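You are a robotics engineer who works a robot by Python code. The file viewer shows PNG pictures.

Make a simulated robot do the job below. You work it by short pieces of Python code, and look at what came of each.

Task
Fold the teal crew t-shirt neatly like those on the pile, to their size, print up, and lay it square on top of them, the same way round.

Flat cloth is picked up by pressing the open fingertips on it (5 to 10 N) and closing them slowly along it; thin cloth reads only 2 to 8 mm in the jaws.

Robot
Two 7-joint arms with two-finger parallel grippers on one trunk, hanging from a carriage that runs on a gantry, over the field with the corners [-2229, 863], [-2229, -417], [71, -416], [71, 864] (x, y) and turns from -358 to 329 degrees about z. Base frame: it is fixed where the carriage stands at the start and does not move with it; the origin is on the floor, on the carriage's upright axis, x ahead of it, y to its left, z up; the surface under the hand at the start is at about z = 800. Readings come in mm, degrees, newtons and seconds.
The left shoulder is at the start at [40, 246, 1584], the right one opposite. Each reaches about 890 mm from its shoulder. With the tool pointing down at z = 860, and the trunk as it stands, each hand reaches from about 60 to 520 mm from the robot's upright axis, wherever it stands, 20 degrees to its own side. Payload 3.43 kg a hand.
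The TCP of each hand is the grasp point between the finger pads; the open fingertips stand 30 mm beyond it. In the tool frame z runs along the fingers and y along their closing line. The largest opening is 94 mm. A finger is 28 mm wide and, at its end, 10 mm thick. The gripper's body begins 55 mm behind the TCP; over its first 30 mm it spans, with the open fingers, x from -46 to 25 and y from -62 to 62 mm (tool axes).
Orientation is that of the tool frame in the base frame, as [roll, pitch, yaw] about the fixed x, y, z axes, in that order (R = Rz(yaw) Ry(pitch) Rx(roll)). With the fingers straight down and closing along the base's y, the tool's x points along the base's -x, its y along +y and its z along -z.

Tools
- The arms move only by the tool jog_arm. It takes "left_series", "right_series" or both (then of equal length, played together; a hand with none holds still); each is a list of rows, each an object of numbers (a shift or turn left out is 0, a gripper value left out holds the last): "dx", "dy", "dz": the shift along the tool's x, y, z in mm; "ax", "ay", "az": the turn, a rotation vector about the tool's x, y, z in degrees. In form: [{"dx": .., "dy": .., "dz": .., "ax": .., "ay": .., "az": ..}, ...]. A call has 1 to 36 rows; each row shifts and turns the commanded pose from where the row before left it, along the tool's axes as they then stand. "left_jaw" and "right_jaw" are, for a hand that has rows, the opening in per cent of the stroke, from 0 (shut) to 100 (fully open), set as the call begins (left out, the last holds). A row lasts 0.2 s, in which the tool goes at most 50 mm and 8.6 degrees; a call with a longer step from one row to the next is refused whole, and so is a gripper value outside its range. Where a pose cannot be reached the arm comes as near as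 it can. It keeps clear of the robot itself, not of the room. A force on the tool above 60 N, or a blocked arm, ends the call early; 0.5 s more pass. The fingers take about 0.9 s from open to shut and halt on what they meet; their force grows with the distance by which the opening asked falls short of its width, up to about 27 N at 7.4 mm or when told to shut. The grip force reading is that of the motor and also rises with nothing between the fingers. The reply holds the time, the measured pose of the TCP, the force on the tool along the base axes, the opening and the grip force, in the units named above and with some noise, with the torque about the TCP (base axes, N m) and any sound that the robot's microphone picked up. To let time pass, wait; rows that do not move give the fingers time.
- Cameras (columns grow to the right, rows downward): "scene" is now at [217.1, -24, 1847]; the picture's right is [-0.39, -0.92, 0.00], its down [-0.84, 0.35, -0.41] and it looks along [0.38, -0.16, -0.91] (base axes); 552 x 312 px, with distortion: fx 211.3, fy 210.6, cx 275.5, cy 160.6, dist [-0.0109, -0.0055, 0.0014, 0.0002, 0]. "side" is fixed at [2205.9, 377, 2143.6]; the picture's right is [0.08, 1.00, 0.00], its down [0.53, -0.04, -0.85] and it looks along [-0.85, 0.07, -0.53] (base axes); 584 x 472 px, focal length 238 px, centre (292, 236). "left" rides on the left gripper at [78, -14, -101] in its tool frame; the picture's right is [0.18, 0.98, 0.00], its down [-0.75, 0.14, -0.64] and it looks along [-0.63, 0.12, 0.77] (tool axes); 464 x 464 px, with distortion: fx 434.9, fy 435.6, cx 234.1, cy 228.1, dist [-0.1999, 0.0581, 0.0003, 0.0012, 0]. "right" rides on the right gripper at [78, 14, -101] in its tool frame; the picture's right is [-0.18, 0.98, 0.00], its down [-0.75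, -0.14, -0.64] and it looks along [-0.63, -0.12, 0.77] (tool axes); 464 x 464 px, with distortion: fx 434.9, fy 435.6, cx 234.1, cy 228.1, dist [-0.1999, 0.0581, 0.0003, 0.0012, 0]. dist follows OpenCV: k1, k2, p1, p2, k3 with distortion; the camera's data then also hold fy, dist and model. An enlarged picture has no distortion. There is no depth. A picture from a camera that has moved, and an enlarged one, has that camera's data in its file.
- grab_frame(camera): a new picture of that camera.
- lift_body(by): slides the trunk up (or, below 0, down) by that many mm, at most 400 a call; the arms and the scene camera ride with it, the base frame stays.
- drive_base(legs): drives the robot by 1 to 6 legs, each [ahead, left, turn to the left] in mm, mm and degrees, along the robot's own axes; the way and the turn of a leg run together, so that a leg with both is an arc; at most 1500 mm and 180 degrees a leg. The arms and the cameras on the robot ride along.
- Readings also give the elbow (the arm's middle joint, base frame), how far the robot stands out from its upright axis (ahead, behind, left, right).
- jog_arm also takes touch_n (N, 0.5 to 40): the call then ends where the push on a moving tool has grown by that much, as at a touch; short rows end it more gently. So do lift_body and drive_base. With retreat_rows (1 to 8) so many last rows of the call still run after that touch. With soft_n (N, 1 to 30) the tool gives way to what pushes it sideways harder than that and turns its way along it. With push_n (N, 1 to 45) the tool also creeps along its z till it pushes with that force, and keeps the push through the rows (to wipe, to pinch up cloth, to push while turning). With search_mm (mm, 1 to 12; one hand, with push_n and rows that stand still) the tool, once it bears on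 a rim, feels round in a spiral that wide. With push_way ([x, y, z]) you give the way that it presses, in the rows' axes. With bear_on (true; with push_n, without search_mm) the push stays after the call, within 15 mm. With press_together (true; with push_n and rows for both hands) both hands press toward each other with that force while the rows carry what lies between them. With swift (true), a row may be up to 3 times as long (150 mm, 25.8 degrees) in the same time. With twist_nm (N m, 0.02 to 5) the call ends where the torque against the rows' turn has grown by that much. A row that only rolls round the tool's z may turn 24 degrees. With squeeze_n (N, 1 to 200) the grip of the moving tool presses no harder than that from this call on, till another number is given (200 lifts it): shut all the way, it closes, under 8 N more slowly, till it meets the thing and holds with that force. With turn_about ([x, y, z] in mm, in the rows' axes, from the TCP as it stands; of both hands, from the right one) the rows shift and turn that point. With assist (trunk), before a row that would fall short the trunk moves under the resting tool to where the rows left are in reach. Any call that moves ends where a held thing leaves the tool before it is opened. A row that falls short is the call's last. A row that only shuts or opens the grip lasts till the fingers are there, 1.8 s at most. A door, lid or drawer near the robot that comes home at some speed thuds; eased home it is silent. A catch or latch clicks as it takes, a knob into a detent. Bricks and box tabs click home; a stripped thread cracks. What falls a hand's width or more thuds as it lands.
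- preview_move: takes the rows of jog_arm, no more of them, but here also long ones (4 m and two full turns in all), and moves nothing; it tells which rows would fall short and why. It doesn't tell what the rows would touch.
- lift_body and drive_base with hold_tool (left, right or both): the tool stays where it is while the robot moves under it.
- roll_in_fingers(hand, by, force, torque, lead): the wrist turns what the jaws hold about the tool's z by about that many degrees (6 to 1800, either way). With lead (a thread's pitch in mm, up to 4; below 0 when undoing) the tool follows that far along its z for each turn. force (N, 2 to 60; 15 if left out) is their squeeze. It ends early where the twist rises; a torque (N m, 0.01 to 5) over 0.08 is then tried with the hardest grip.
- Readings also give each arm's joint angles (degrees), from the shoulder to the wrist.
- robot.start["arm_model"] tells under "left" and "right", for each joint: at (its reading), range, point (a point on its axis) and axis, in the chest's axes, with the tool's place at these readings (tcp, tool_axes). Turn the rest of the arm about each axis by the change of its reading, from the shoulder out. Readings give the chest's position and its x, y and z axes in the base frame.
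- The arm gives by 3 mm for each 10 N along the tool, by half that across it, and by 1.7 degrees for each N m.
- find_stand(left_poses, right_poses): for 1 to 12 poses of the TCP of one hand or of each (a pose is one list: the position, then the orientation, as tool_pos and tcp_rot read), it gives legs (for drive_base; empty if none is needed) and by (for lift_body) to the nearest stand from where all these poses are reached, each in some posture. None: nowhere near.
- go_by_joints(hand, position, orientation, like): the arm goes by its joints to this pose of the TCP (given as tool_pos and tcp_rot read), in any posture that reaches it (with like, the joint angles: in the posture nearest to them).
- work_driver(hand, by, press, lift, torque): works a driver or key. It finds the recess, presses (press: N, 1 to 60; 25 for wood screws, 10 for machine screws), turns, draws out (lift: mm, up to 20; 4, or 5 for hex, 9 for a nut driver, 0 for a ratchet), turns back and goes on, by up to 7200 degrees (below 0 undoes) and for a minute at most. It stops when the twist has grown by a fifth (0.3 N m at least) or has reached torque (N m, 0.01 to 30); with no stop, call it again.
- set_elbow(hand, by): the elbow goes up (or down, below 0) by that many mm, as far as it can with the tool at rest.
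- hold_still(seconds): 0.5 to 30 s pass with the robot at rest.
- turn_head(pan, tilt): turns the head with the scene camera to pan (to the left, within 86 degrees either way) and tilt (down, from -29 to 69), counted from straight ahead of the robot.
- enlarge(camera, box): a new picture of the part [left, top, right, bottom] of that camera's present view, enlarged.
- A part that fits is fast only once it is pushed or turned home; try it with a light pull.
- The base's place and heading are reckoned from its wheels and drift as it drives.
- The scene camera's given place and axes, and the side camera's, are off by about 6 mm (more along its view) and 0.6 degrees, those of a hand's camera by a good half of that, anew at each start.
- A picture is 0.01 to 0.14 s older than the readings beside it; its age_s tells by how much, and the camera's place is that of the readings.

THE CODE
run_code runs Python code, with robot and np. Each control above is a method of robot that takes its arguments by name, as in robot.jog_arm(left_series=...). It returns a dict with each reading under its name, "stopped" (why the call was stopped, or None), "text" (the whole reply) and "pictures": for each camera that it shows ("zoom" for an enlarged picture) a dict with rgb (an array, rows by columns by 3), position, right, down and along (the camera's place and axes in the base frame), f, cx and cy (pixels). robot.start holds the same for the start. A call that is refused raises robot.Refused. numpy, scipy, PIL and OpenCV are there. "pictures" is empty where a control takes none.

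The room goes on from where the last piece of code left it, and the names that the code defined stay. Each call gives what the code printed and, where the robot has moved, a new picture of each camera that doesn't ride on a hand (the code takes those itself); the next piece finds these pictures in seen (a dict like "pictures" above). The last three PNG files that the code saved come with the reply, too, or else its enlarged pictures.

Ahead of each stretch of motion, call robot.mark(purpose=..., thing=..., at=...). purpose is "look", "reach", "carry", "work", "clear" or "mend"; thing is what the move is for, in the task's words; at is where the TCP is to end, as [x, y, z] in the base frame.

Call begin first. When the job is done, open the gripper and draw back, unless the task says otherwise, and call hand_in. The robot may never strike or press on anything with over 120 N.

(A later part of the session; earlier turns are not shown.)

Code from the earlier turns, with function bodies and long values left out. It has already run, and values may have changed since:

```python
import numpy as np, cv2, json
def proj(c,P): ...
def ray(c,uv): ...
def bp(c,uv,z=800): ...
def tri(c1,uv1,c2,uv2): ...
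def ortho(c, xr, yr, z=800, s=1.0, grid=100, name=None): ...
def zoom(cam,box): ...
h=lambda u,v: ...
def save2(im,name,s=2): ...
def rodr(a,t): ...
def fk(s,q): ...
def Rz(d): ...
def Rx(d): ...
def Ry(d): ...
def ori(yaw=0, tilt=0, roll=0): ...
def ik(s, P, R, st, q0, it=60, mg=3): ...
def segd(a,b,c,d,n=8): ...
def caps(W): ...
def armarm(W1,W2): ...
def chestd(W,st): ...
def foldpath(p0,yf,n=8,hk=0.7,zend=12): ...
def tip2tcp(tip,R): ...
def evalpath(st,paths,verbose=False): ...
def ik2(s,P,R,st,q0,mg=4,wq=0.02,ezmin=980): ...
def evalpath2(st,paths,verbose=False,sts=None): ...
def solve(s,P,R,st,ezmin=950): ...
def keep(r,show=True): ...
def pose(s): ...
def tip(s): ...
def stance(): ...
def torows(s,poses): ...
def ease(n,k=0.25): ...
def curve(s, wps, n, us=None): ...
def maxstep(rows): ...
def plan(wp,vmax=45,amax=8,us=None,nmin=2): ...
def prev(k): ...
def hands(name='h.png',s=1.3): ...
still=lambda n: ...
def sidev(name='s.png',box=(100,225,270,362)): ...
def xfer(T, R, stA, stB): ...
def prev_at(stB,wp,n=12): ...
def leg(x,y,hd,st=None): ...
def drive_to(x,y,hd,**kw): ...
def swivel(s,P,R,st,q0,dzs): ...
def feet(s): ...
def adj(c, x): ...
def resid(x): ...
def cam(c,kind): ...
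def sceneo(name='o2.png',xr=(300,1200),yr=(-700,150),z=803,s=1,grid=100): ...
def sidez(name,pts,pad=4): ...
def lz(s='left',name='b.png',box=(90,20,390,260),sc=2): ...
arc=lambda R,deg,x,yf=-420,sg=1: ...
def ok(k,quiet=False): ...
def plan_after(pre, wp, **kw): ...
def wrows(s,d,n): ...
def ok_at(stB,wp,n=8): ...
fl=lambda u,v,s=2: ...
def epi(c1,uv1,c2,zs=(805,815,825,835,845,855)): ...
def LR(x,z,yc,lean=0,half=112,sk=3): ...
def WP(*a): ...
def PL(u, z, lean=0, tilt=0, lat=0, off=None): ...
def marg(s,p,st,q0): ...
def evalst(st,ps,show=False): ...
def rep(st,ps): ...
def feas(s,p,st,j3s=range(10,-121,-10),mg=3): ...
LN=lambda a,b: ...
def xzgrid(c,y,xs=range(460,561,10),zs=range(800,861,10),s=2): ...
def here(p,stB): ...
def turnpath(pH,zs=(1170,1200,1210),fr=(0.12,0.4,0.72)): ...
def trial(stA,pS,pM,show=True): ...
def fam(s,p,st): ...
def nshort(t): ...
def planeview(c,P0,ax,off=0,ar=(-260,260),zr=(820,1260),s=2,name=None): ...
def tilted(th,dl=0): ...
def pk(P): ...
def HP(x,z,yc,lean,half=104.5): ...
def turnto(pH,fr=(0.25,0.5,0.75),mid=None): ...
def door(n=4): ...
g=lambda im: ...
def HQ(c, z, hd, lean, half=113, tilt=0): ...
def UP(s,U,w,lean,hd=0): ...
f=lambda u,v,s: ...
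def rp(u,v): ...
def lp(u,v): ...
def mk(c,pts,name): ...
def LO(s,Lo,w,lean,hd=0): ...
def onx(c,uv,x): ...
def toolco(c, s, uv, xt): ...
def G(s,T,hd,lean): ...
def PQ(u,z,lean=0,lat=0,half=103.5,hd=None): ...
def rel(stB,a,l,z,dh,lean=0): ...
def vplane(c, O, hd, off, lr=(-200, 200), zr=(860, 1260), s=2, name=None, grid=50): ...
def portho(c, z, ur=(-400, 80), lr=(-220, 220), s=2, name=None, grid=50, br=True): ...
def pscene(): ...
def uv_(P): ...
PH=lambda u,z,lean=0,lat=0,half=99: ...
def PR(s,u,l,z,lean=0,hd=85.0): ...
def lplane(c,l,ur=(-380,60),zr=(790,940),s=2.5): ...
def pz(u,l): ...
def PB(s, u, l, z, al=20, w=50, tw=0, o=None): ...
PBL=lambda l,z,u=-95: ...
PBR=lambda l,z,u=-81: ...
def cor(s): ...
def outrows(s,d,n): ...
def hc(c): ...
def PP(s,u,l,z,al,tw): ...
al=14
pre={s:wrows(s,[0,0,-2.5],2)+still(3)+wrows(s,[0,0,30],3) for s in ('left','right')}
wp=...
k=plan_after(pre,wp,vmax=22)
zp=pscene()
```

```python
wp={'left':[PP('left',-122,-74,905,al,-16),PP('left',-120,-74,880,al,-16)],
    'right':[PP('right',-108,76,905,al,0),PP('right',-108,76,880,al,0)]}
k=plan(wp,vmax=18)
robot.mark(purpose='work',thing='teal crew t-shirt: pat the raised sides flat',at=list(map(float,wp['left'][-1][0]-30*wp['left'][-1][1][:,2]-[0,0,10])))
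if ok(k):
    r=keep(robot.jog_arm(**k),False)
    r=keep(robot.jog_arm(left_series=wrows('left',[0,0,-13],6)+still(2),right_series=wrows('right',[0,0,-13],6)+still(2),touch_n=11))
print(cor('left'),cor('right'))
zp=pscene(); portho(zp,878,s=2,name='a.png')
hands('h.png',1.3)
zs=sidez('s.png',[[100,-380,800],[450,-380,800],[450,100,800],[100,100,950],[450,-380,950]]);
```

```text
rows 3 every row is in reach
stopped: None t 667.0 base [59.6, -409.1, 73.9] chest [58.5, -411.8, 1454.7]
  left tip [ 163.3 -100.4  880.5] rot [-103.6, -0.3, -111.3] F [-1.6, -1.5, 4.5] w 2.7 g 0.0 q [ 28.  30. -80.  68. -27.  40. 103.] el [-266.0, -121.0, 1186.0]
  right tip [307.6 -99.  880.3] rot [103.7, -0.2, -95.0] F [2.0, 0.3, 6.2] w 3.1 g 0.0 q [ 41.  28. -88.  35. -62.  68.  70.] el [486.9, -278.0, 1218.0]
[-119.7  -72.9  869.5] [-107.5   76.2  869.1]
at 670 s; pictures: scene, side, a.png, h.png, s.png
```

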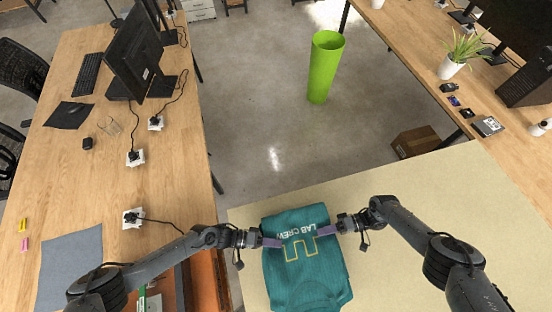

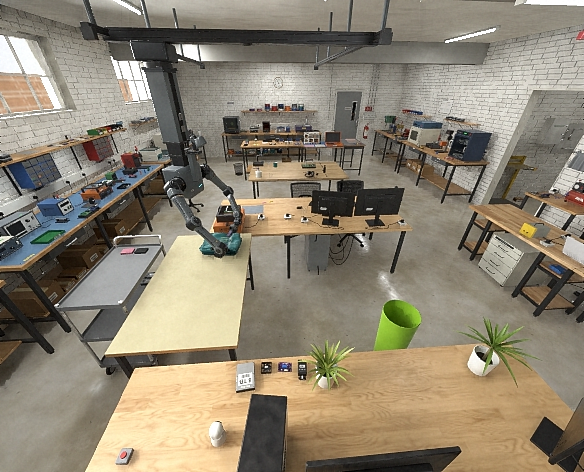

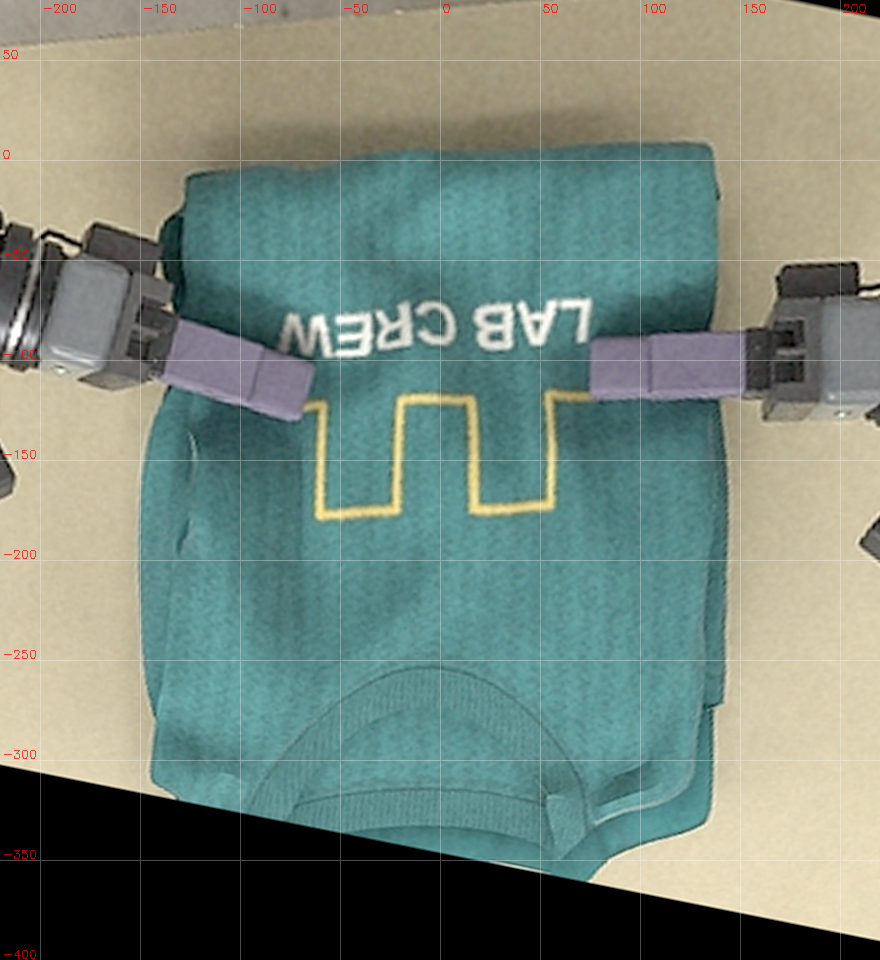

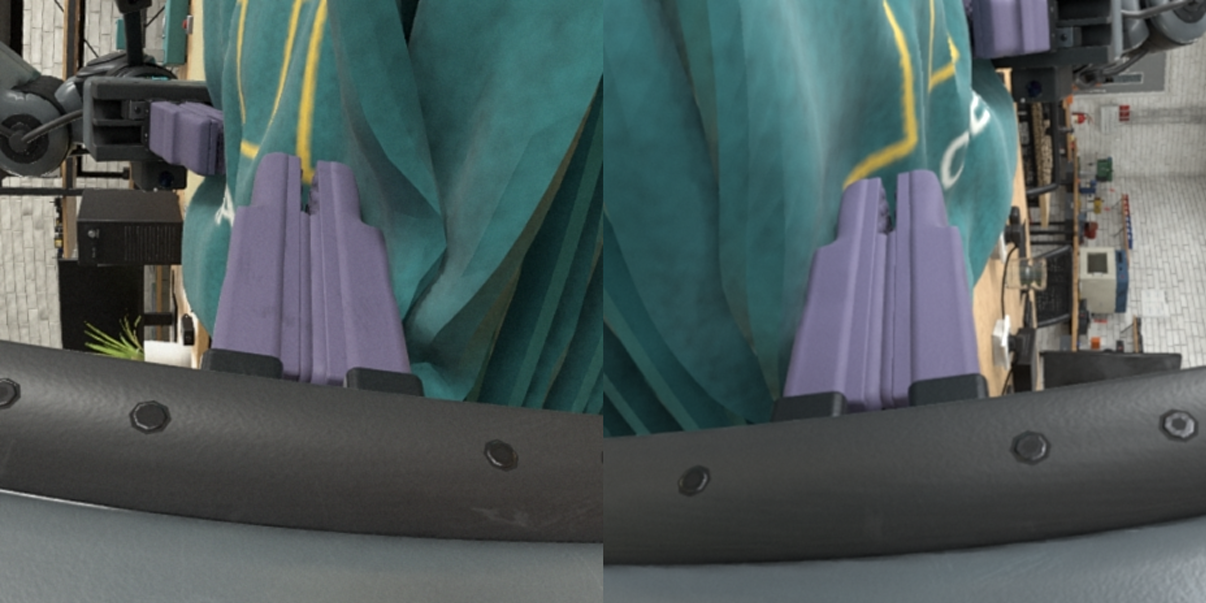

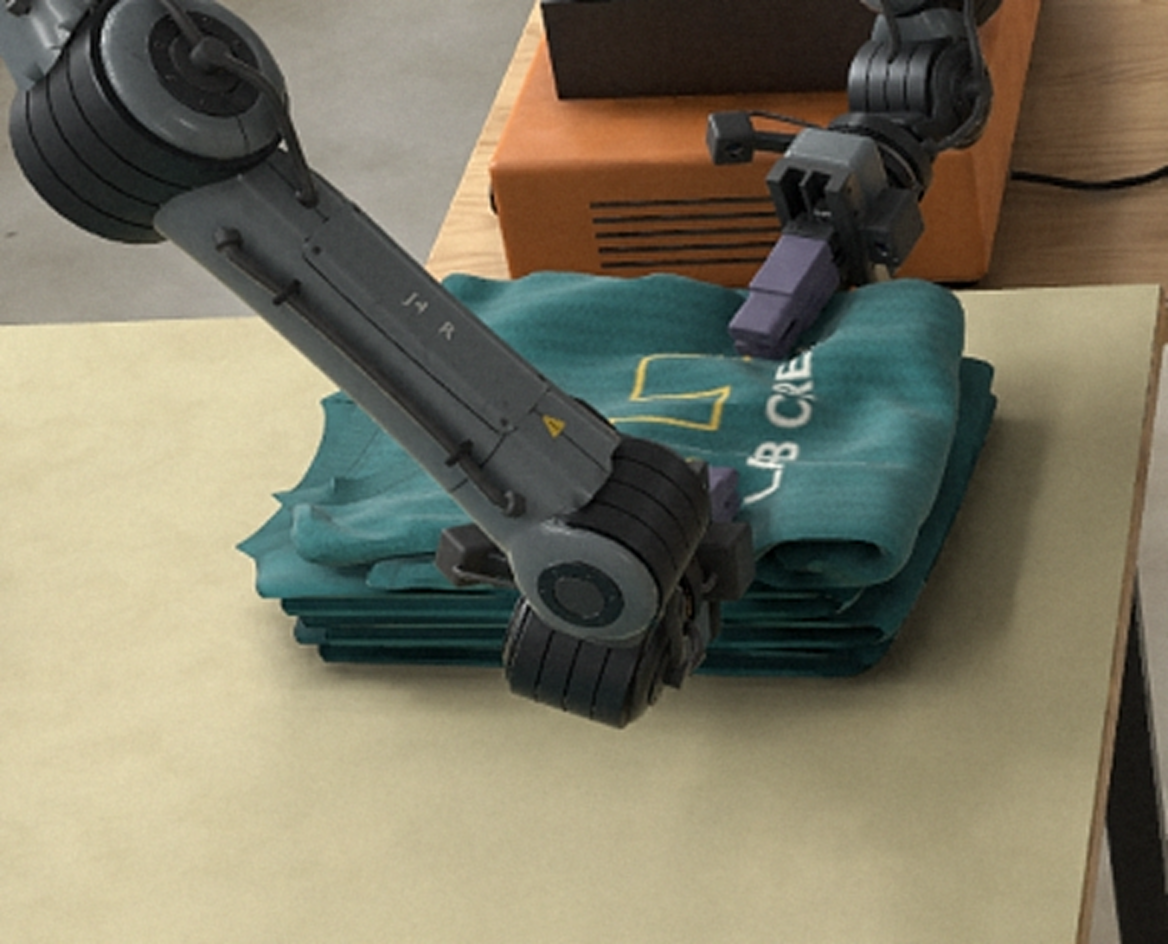

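```python
pre={s:wrows(s,[0,0,26],2) for s in ('left','right')}
for (alr,twr) in [(14,0),(18,20),(20,35),(25,0),(25,20),(30,40)]:
    wp={'right':[PP('right',-125,76,922,al,0),PP('right',-290,62,930,alr,twr),PP('right',-322,56,915,alr,twr),PP('right',-322,56,868,alr,twr)]}
    k=plan_after({'right':pre['right']},wp,vmax=35); print('R',alr,twr,end=' '); ok(k)
for (all_,twl) in [(14,-16),(16,-25),(20,-30)]:
    wp={'left':[PP('left',-130,-76,922,al,-16),PP('left',-205,-80,922,all_,twl),PP('left',-205,-80,868,all_,twl),PP('left',-205,-80,922,all_,twl),PP('left',-300,-90,922,all_+4,twl-10),PP('left',-300,-90,868,all_+4,twl-10)]}
    k=plan_after({'left':pre['left']},wp,vmax=35); print('L',all_,twl,end=' '); ok(k)
```

```text
R 14 0 rows 14 every row is in reach
R 18 20 rows 13 every row is in reach
R 20 35 rows 15 every row is in reach
R 25 0 rows 13 every row is in reach
R 25 20 rows 14 every row is in reach
R 30 40 rows 15 every row is in reach
L 14 -16 rows 21 every row is in reach
L 16 -25 rows 22 every row is in reach
L 20 -30 rows 21 every row is in reach
at 670 s; pictures: scene, side
```

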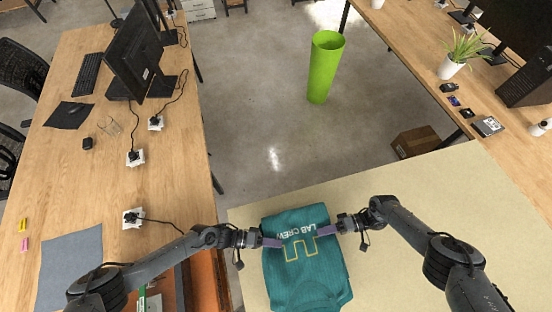

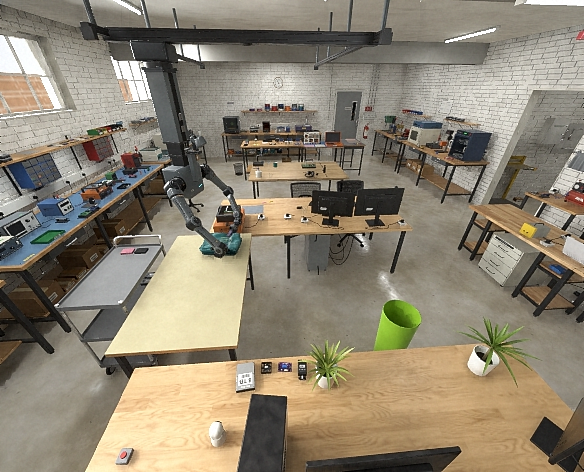

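```python
pre={s:wrows(s,[0,0,28],2) for s in ('left','right')}
wp={'right':[PP('right',-125,76,922,al,0),PP('right',-290,58,932,16,13),PP('right',-324,50,926,16,15)],
    'left':[PP('left',-130,-76,920,al,-16),PP('left',-190,-80,926,16,-23),PP('left',-205,-80,922,16,-25)]}
k=plan_after(pre,wp,vmax=35,us=[0,0.15,0.82,1])
robot.mark(purpose='work',thing='teal crew t-shirt: pat the shoulder ridge and left edge flat',at=list(map(float,wp['right'][-1][0]-30*wp['right'][-1][1][:,2])))
if ok(k):
    r=keep(robot.jog_arm(**k))
print(cor('left'),cor('right'))
zp=pscene(); portho(zp,878,s=2,name='a.png')
hands('h.png',1.3)
zs=sidez('s.png',[[100,-380,800],[450,-380,800],[450,100,800],[100,100,950],[450,-380,950]]);
```

```text
rows 12 every row is in reach
stopped: None t 672.6 base [59.6, -409.0, 73.9] chest [58.4, -411.8, 1454.5]
  left tip [ 149.4 -186.   930.8] rot [-106.2, 0.1, -119.8] F [-0.7, -1.1, -0.8] w 3.7 g 0.1 q [ 27.  39. -82.  91. -30.  28. 103.] el [-314.0, -125.0, 1206.0]
  right tip [ 263.7 -313.6  936.1] rot [106.2, 0.1, -80.1] F [3.1, 2.1, -0.5] w 4.1 g 0.0 q [ 11.  55. -60.  90. -66.  37.  71.] el [574.0, -459.0, 1246.0]
[-205.4  -80.2  919.5] [-324.1   50.2  924.6]
at 673 s; pictures: scene, side, a.png, h.png, s.png
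```

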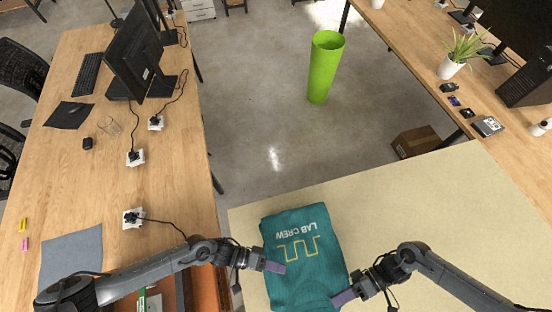

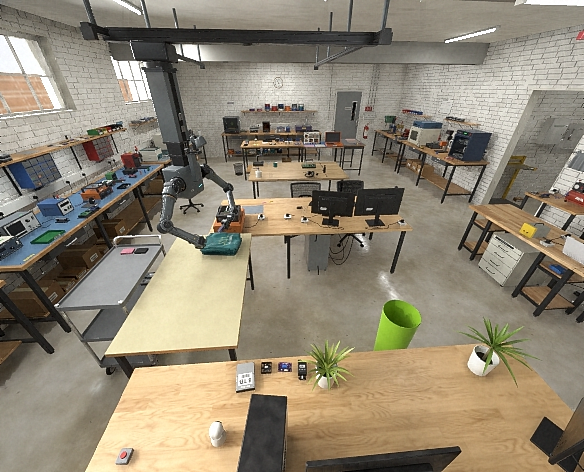

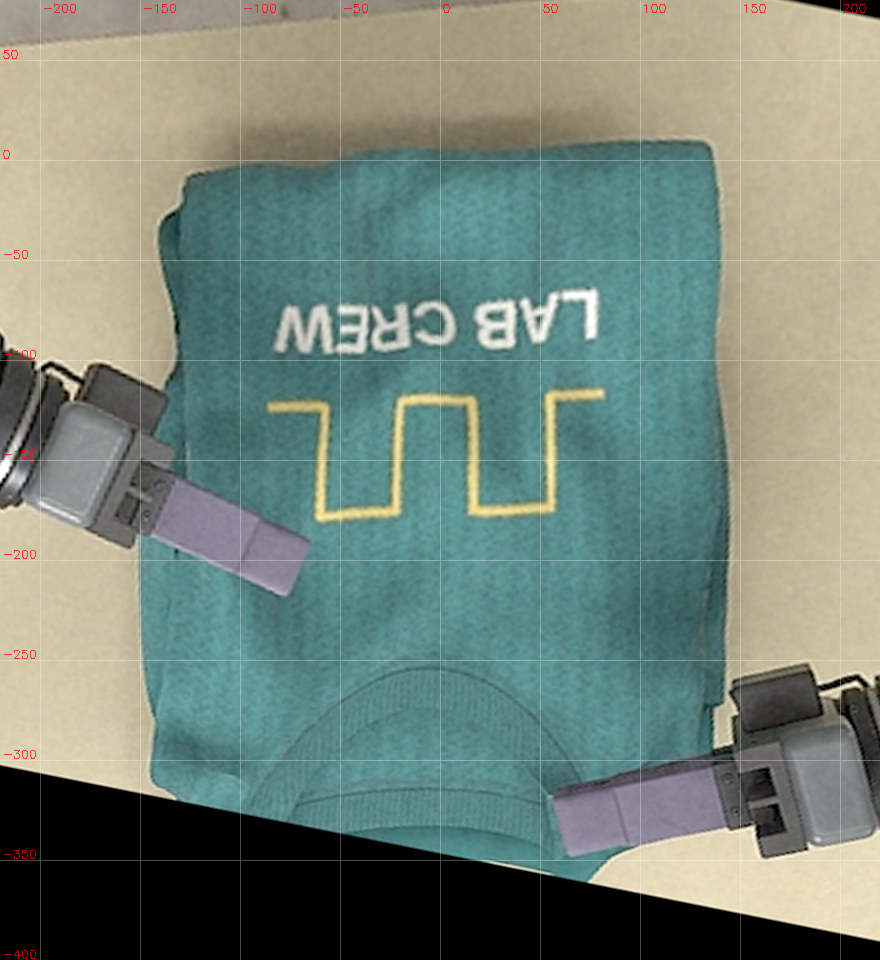

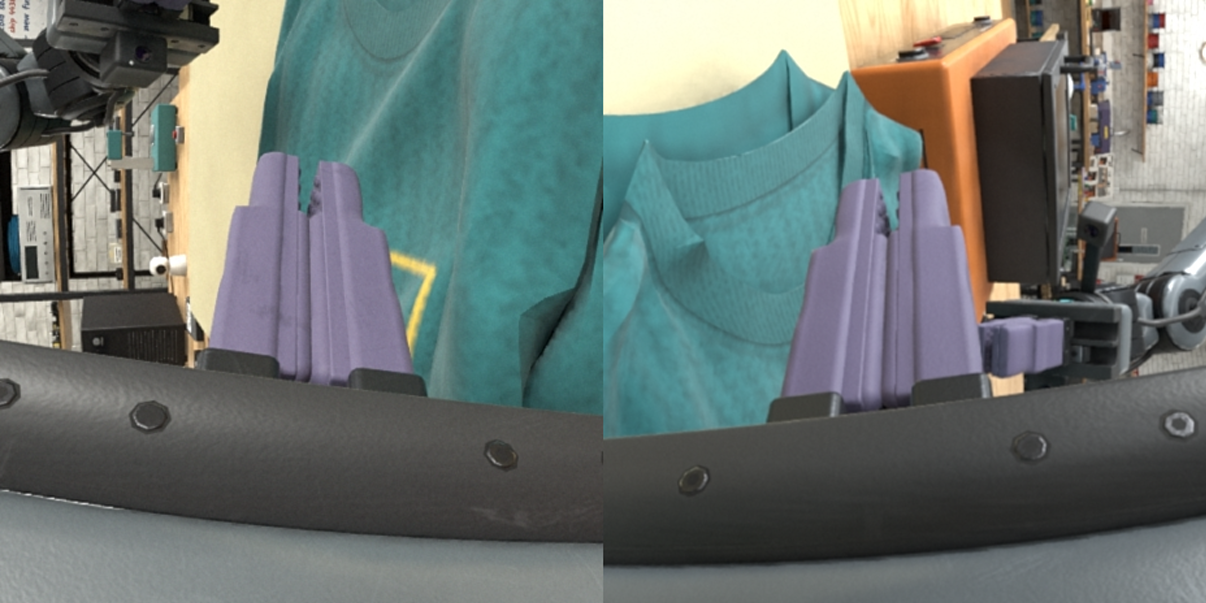

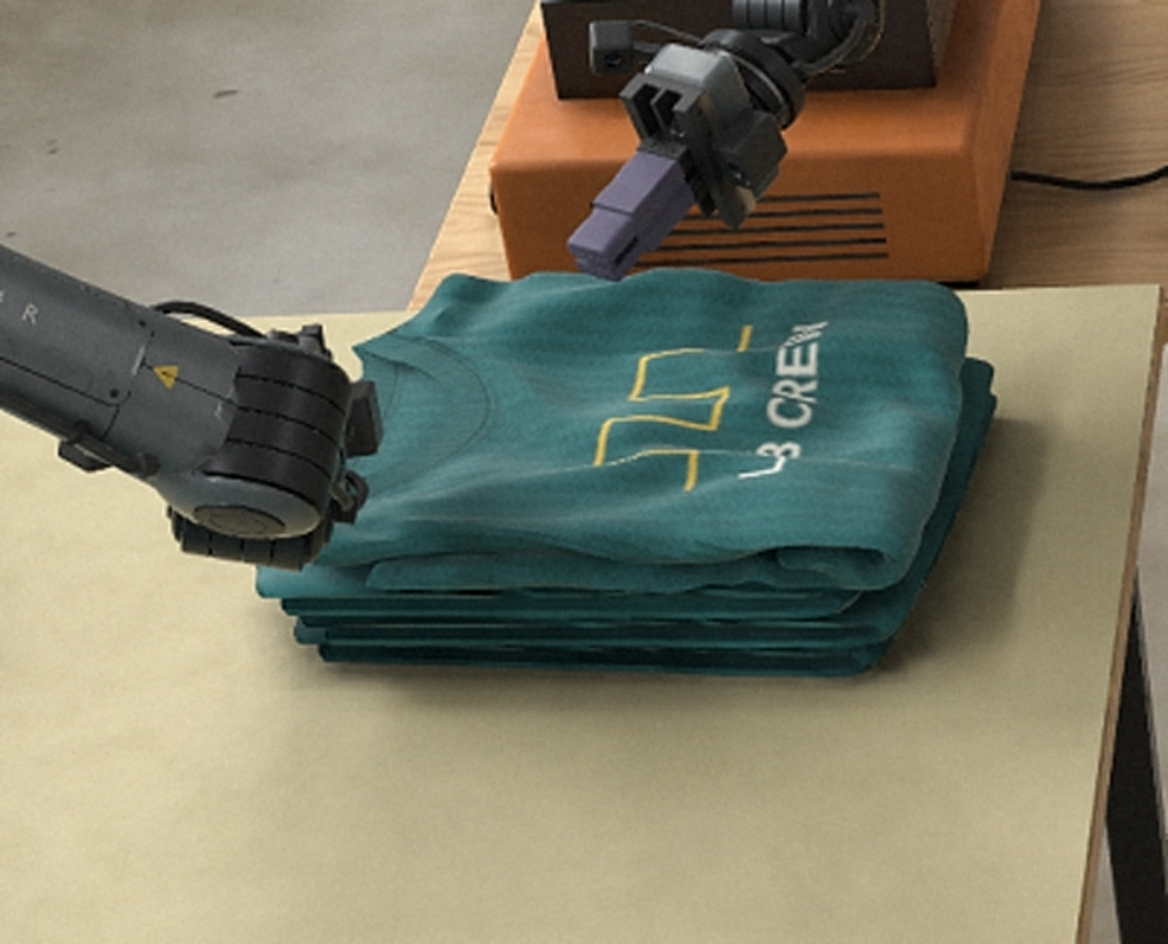

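```python
wp={'right':[PP('right',-318,76,908,17,11),PP('right',-317,78,880,17,10)],
    'left':[PP('left',-196,-89,908,18,-19),PP('left',-195,-90,881,18,-18)]}
k=plan(wp,vmax=18)
robot.mark(purpose='work',thing='teal crew t-shirt: pat the shoulder ridge and left edge flat',at=list(map(float,wp['right'][-1][0]-30*wp['right'][-1][1][:,2]-[0,0,12])))
if ok(k):
    r=keep(robot.jog_arm(**k))
    r=keep(robot.jog_arm(left_series=wrows('left',[0,0,-14],6)+still(2),right_series=wrows('right',[0,0,-15],6)+still(2),touch_n=10))
print(cor('left'),cor('right'))
zp=pscene(); portho(zp,878,s=2,name='a.png')
hands('h.png',1.3)
zs=sidez('s.png',[[100,-380,800],[450,-380,800],[450,100,800],[100,100,950],[450,-380,950]]);
```

```text
rows 4 every row is in reach
stopped: None t 673.9 base [59.6, -409.1, 73.9] chest [58.4, -411.8, 1455.0]
  left tip [ 140.8 -175.   892.8] rot [-108.1, 0.0, -113.2] F [-0.4, -0.9, -0.5] w 3.7 g 0.0 q [ 23.  39. -82.  86. -23.  27. 103.] el [-316.0, -142.0, 1197.0]
  right tip [ 291.1 -308.1  891.1] rot [106.8, -0.2, -84.8] F [0.6, 0.0, 0.8] w 4.1 g 0.0 q [ 13.  52. -63.  76. -66.  42.  64.] el [562.0, -448.0, 1231.0]
stopped: None t 675.7 base [59.6, -409.0, 73.9] chest [58.4, -411.7, 1455.0]
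  left tip [ 141.4 -175.2  879.3] rot [-108.0, 0.1, -113.1] F [-1.4, -0.2, 1.9] w 3.4 g 0.2 q [ 23.  37. -83.  83. -23.  29. 102.] el [-308.0, -143.0, 1191.0]
  right tip [ 291.4 -308.7  876.4] rot [106.9, -0.2, -84.8] F [1.6, 0.7, 1.8] w 4.1 g 0.0 q [ 14.  49. -65.  72. -66.  42.  61.] el [555.0, -438.0, 1223.0]
[-195.6  -89.6  868.2] [-317.3   77.6  864.8]
at 676 s; pictures: scene, side, a.png, h.png, s.png
```

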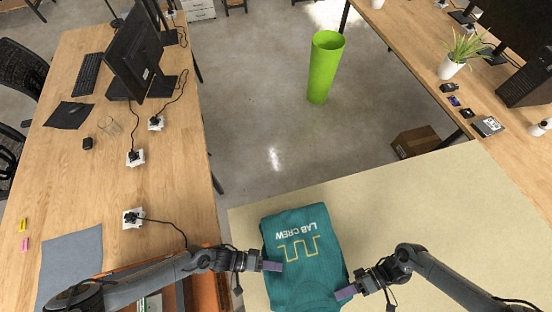

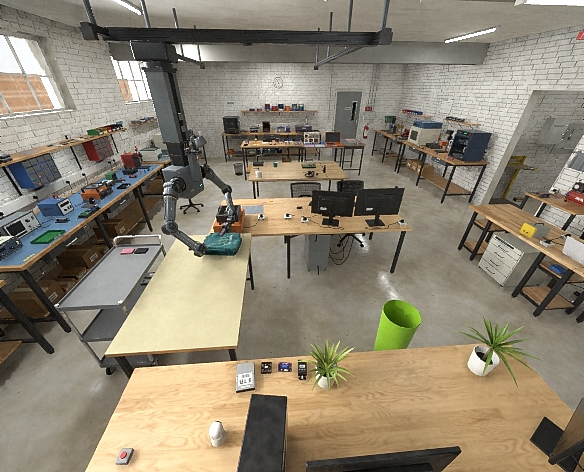

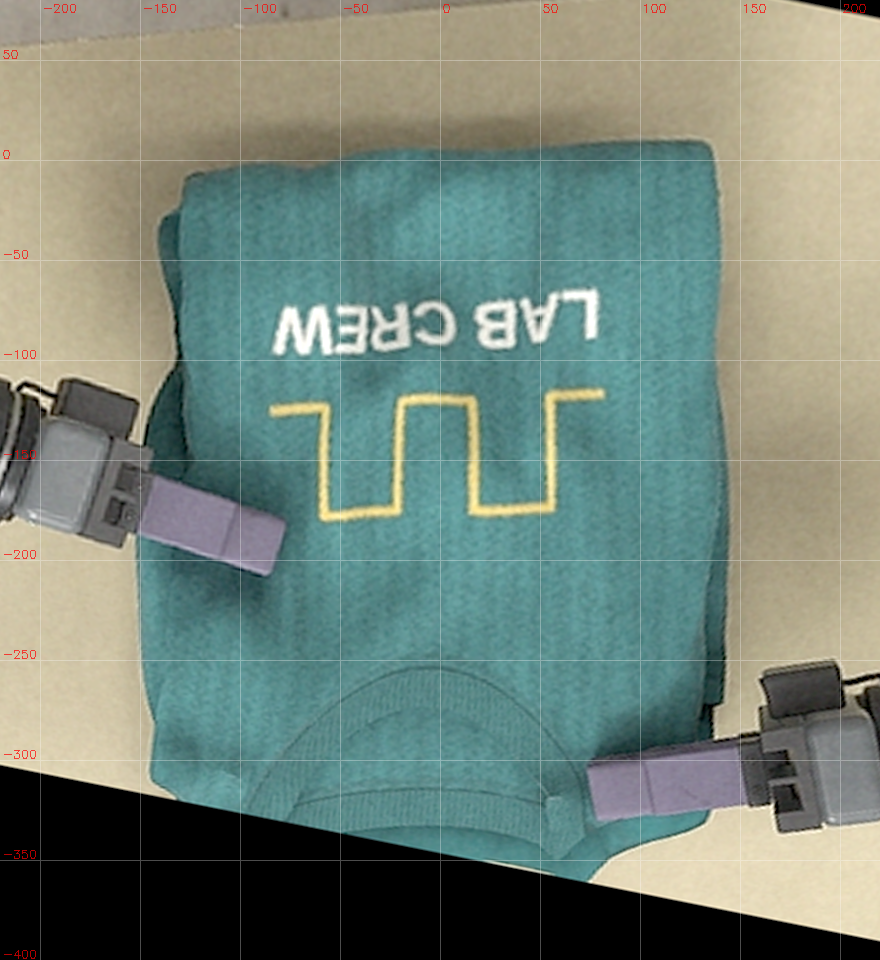

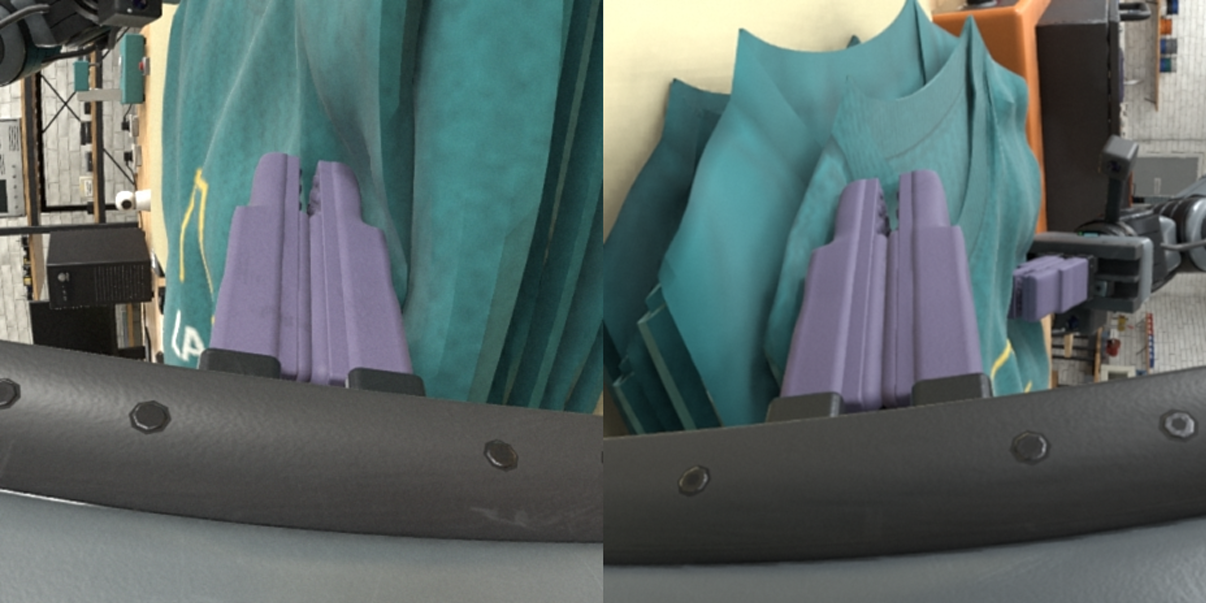

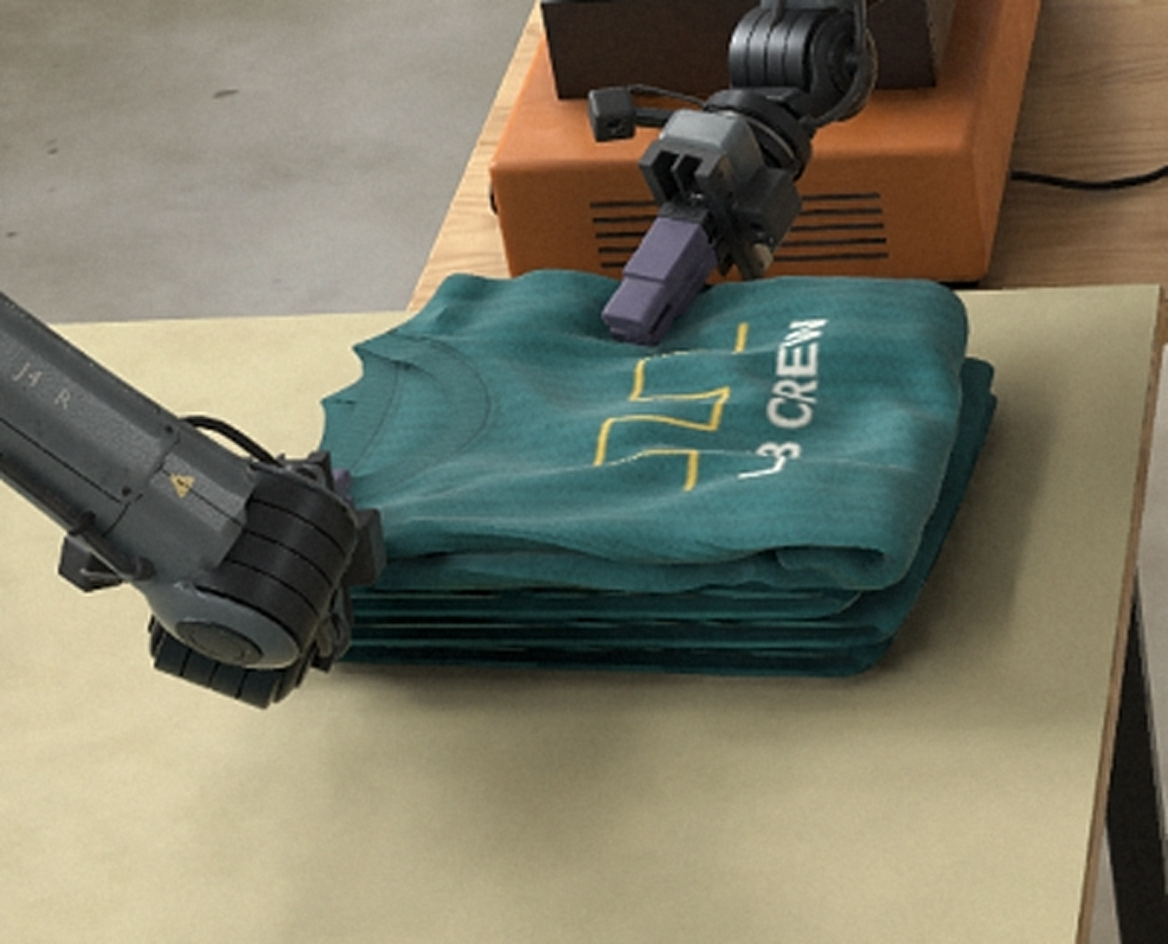

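```python
pre={s:wrows(s,[0,0,30],2) for s in ('left','right')}
wp={'right':[PP('right',-312,95,935,20,10),PP('right',-285,190,1000,32,10)],
    'left':[PP('left',-190,-100,935,21,-18),PP('left',-160,-170,1005,32,-18)]}
k=plan_after(pre,wp,vmax=35)
robot.mark(purpose='clear',thing='teal crew t-shirt',at=list(map(float,wp['right'][-1][0]-30*wp['right'][-1][1][:,2])))
if ok(k):
    r=keep(robot.jog_arm(**k))
    r=keep(robot.turn_head(pan=0,tilt=69),False)
zp=pscene(); portho(zp,872,s=2,name='a.png')
hands('h.png',1.3)
zs=sidez('s.png',[[100,-380,800],[450,-380,800],[450,100,800],[100,100,950],[450,-380,950]]);
```

```text
rows 8 every row is in reach
stopped: None t 678.3 base [59.6, -409.1, 73.9] chest [58.3, -411.9, 1454.8]
  left tip [  65.6 -134.  1015.4] rot [-122.3, -0.1, -113.1] F [-1.1, -1.5, -0.7] w 3.7 g 0.1 q [ 31.  61. -75. 118. -34.  10. 118.] el [-410.0, -126.0, 1297.0]
  right tip [ 403.4 -286.6 1010.3] rot [121.8, 0.2, -85.2] F [0.2, 0.5, -0.7] w 4.1 g 0.0 q [  9.  77. -47. 102. -64.  37.  80.] el [628.0, -496.0, 1360.0]
at 679 s; pictures: scene, side, a.png, h.png, s.png
```

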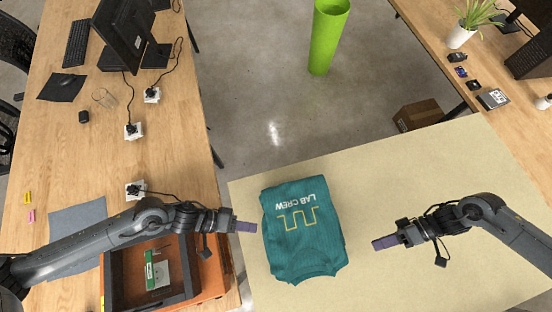

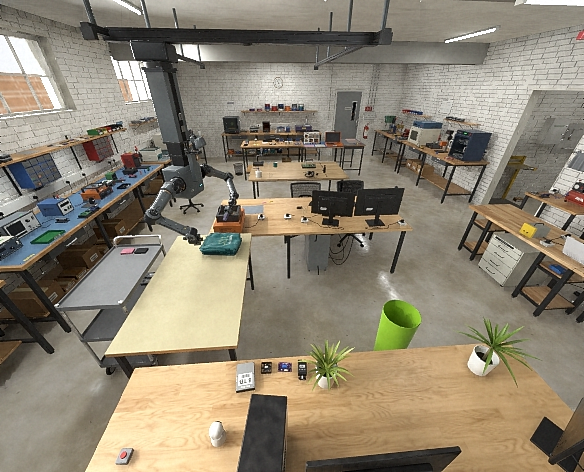

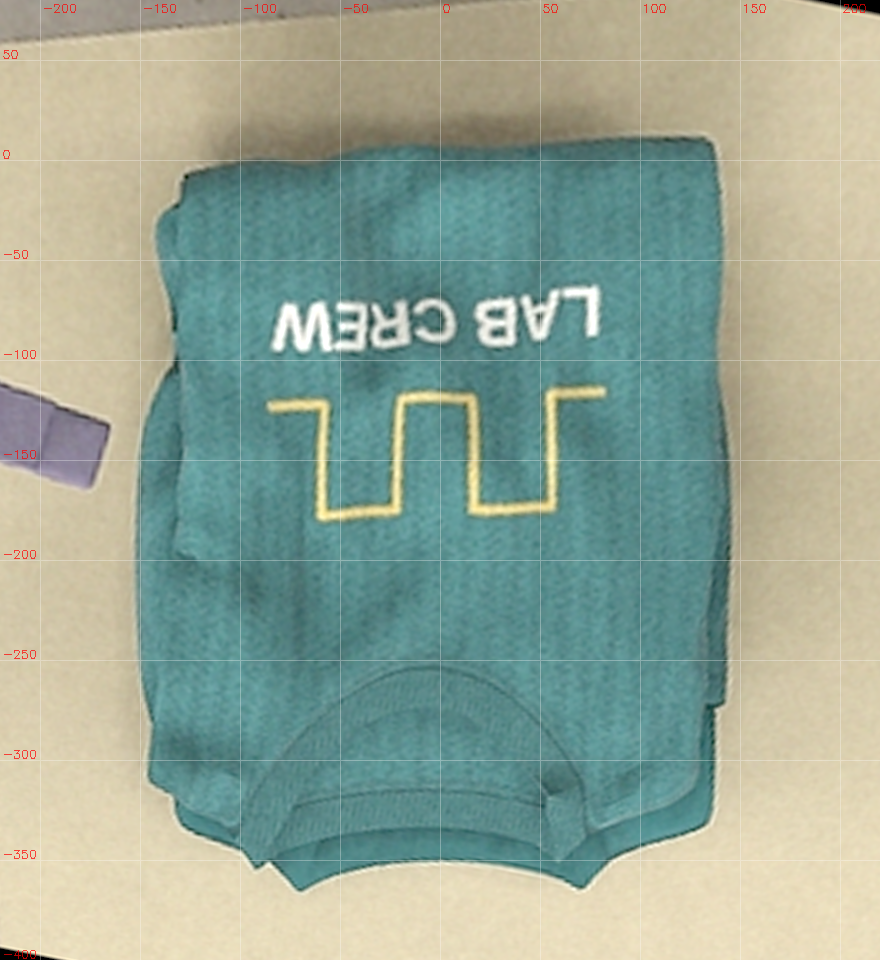

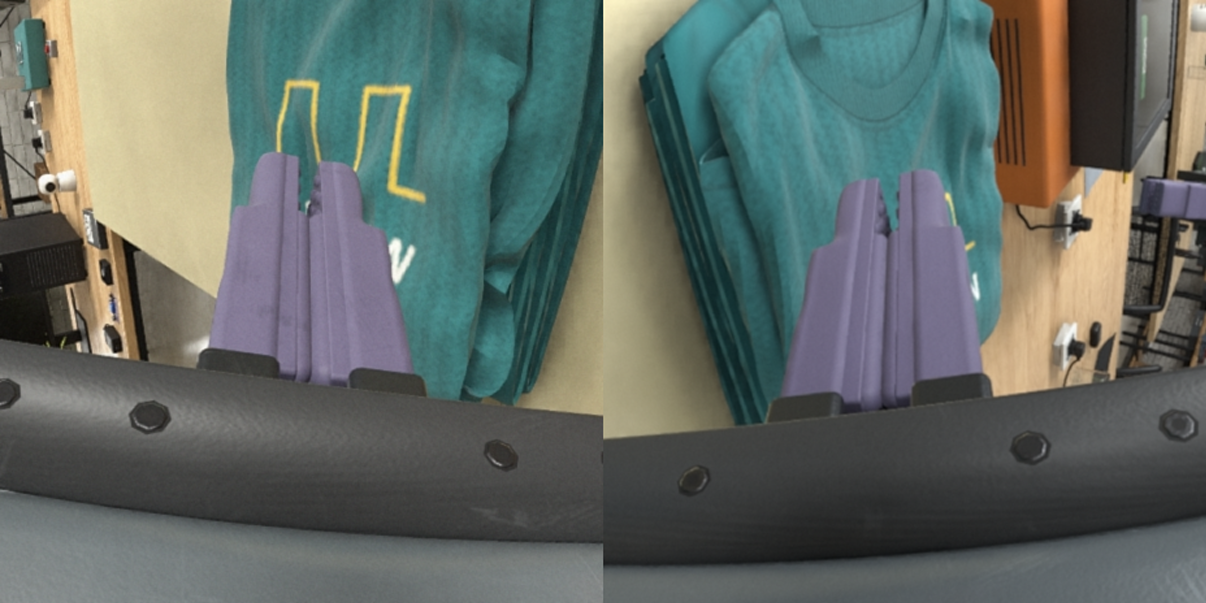

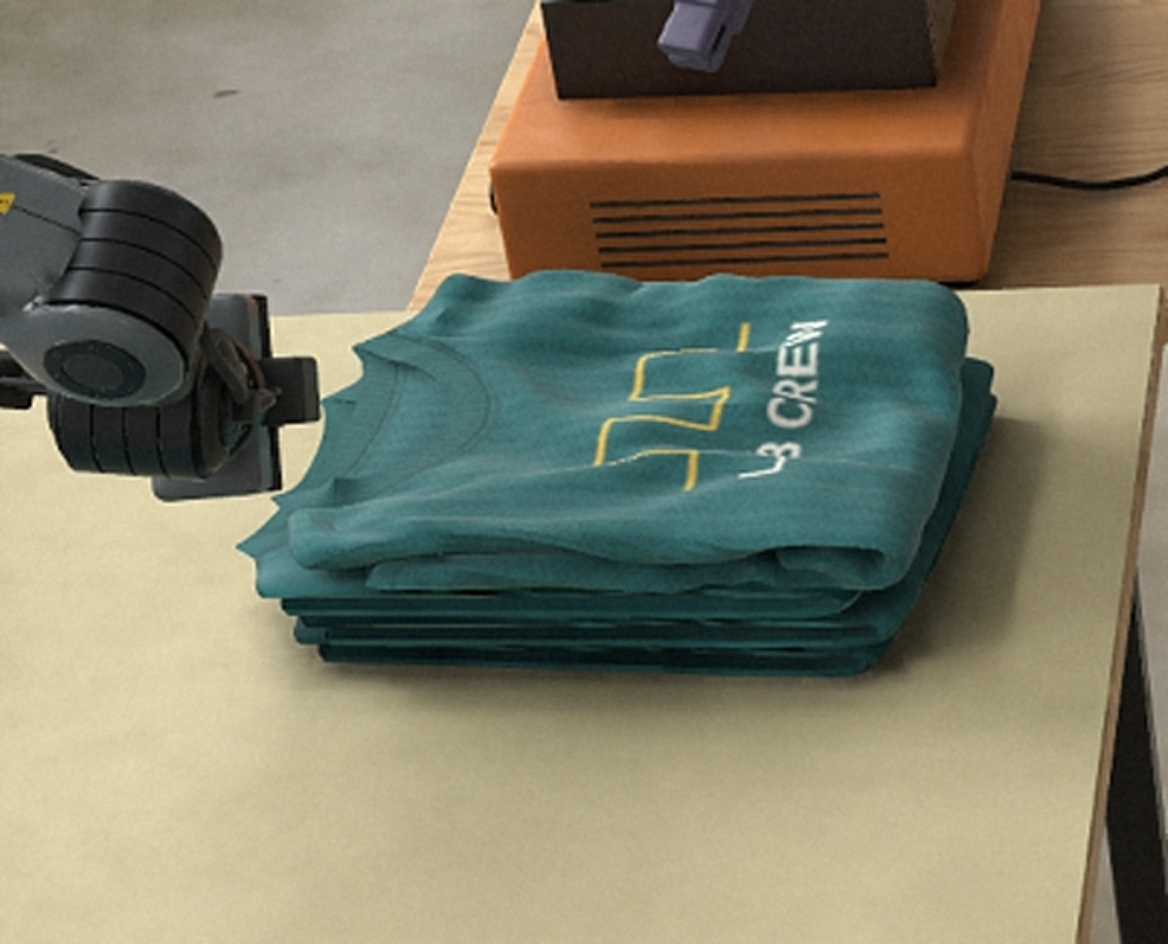

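```python
dl=np.array([-15,15,70.]); dr=np.array([25,20,70.])
k={'left_series':wrows('left',dl,5),'right_series':wrows('right',dr,5)}
robot.mark(purpose='clear',thing='teal crew t-shirt',at=list(map(float,pose('right')[0]+dr)))
if ok(k):
    r=keep(robot.jog_arm(**k,left_jaw=100,right_jaw=100,squeeze_n=200))
zp=pscene(); im=portho(zp,872,s=2,grid=0,br=False)
hsv=cv2.cvtColor(im,cv2.COLOR_RGB2HSV); m=((hsv[...,0]>70)&(hsv[...,0]<105)&(hsv[...,1]>50)).astype(np.uint8)
cs,_=cv2.findContours(m,cv2.RETR_EXTERNAL,cv2.CHAIN_APPROX_NONE); c=max(cs,key=cv2.contourArea)
(rx,ry),(w_,h_),an=cv2.minAreaRect(c); print('outline of shirt and pile together',w_/2,h_/2,an,'fill',cv2.contourArea(c)/(w_*h_))
portho(zp,872,s=2,name='a.png')
# compare the room with the start, from the fixed camera
s0=robot.start['pictures']['side']['rgb']; s1=robot.grab_frame(camera='side')['pictures']['side']['rgb']
save2(np.hstack([s0[150:400,40:440],s1[150:400,40:440]]),'c.png',2)
zs=sidez('s.png',[[100,-380,800],[450,-380,800],[450,100,800],[100,100,950],[450,-380,950]]);
```

```text
rows 5 every row is in reach
stopped: None t 681.1 base [59.6, -409.1, 73.9] chest [58.4, -411.9, 1454.8]
  left tip [  51.  -119.3 1085.1] rot [-122.3, -0.1, -112.7] F [-1.2, -1.0, -0.9] w 94.0 g 0.1 q [ 35.  68. -70. 127. -37.  13. 126.] el [-433.0, -129.0, 1337.0]
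  right tip [ 428.5 -266.2 1080. ] rot [122.3, 0.1, -85.3] F [1.2, 0.4, -2.1] w 93.7 g 0.0 q [ 13.  83. -42. 107. -68.  43.  85.] el [637.0, -499.0, 1401.0]
outline of shirt and pile together 373.5500183105469 296.60980224609375 89.38614654541016 fill 0.903019105428872
at 681 s; pictures: scene, side, a.png, c.png, s.png
```

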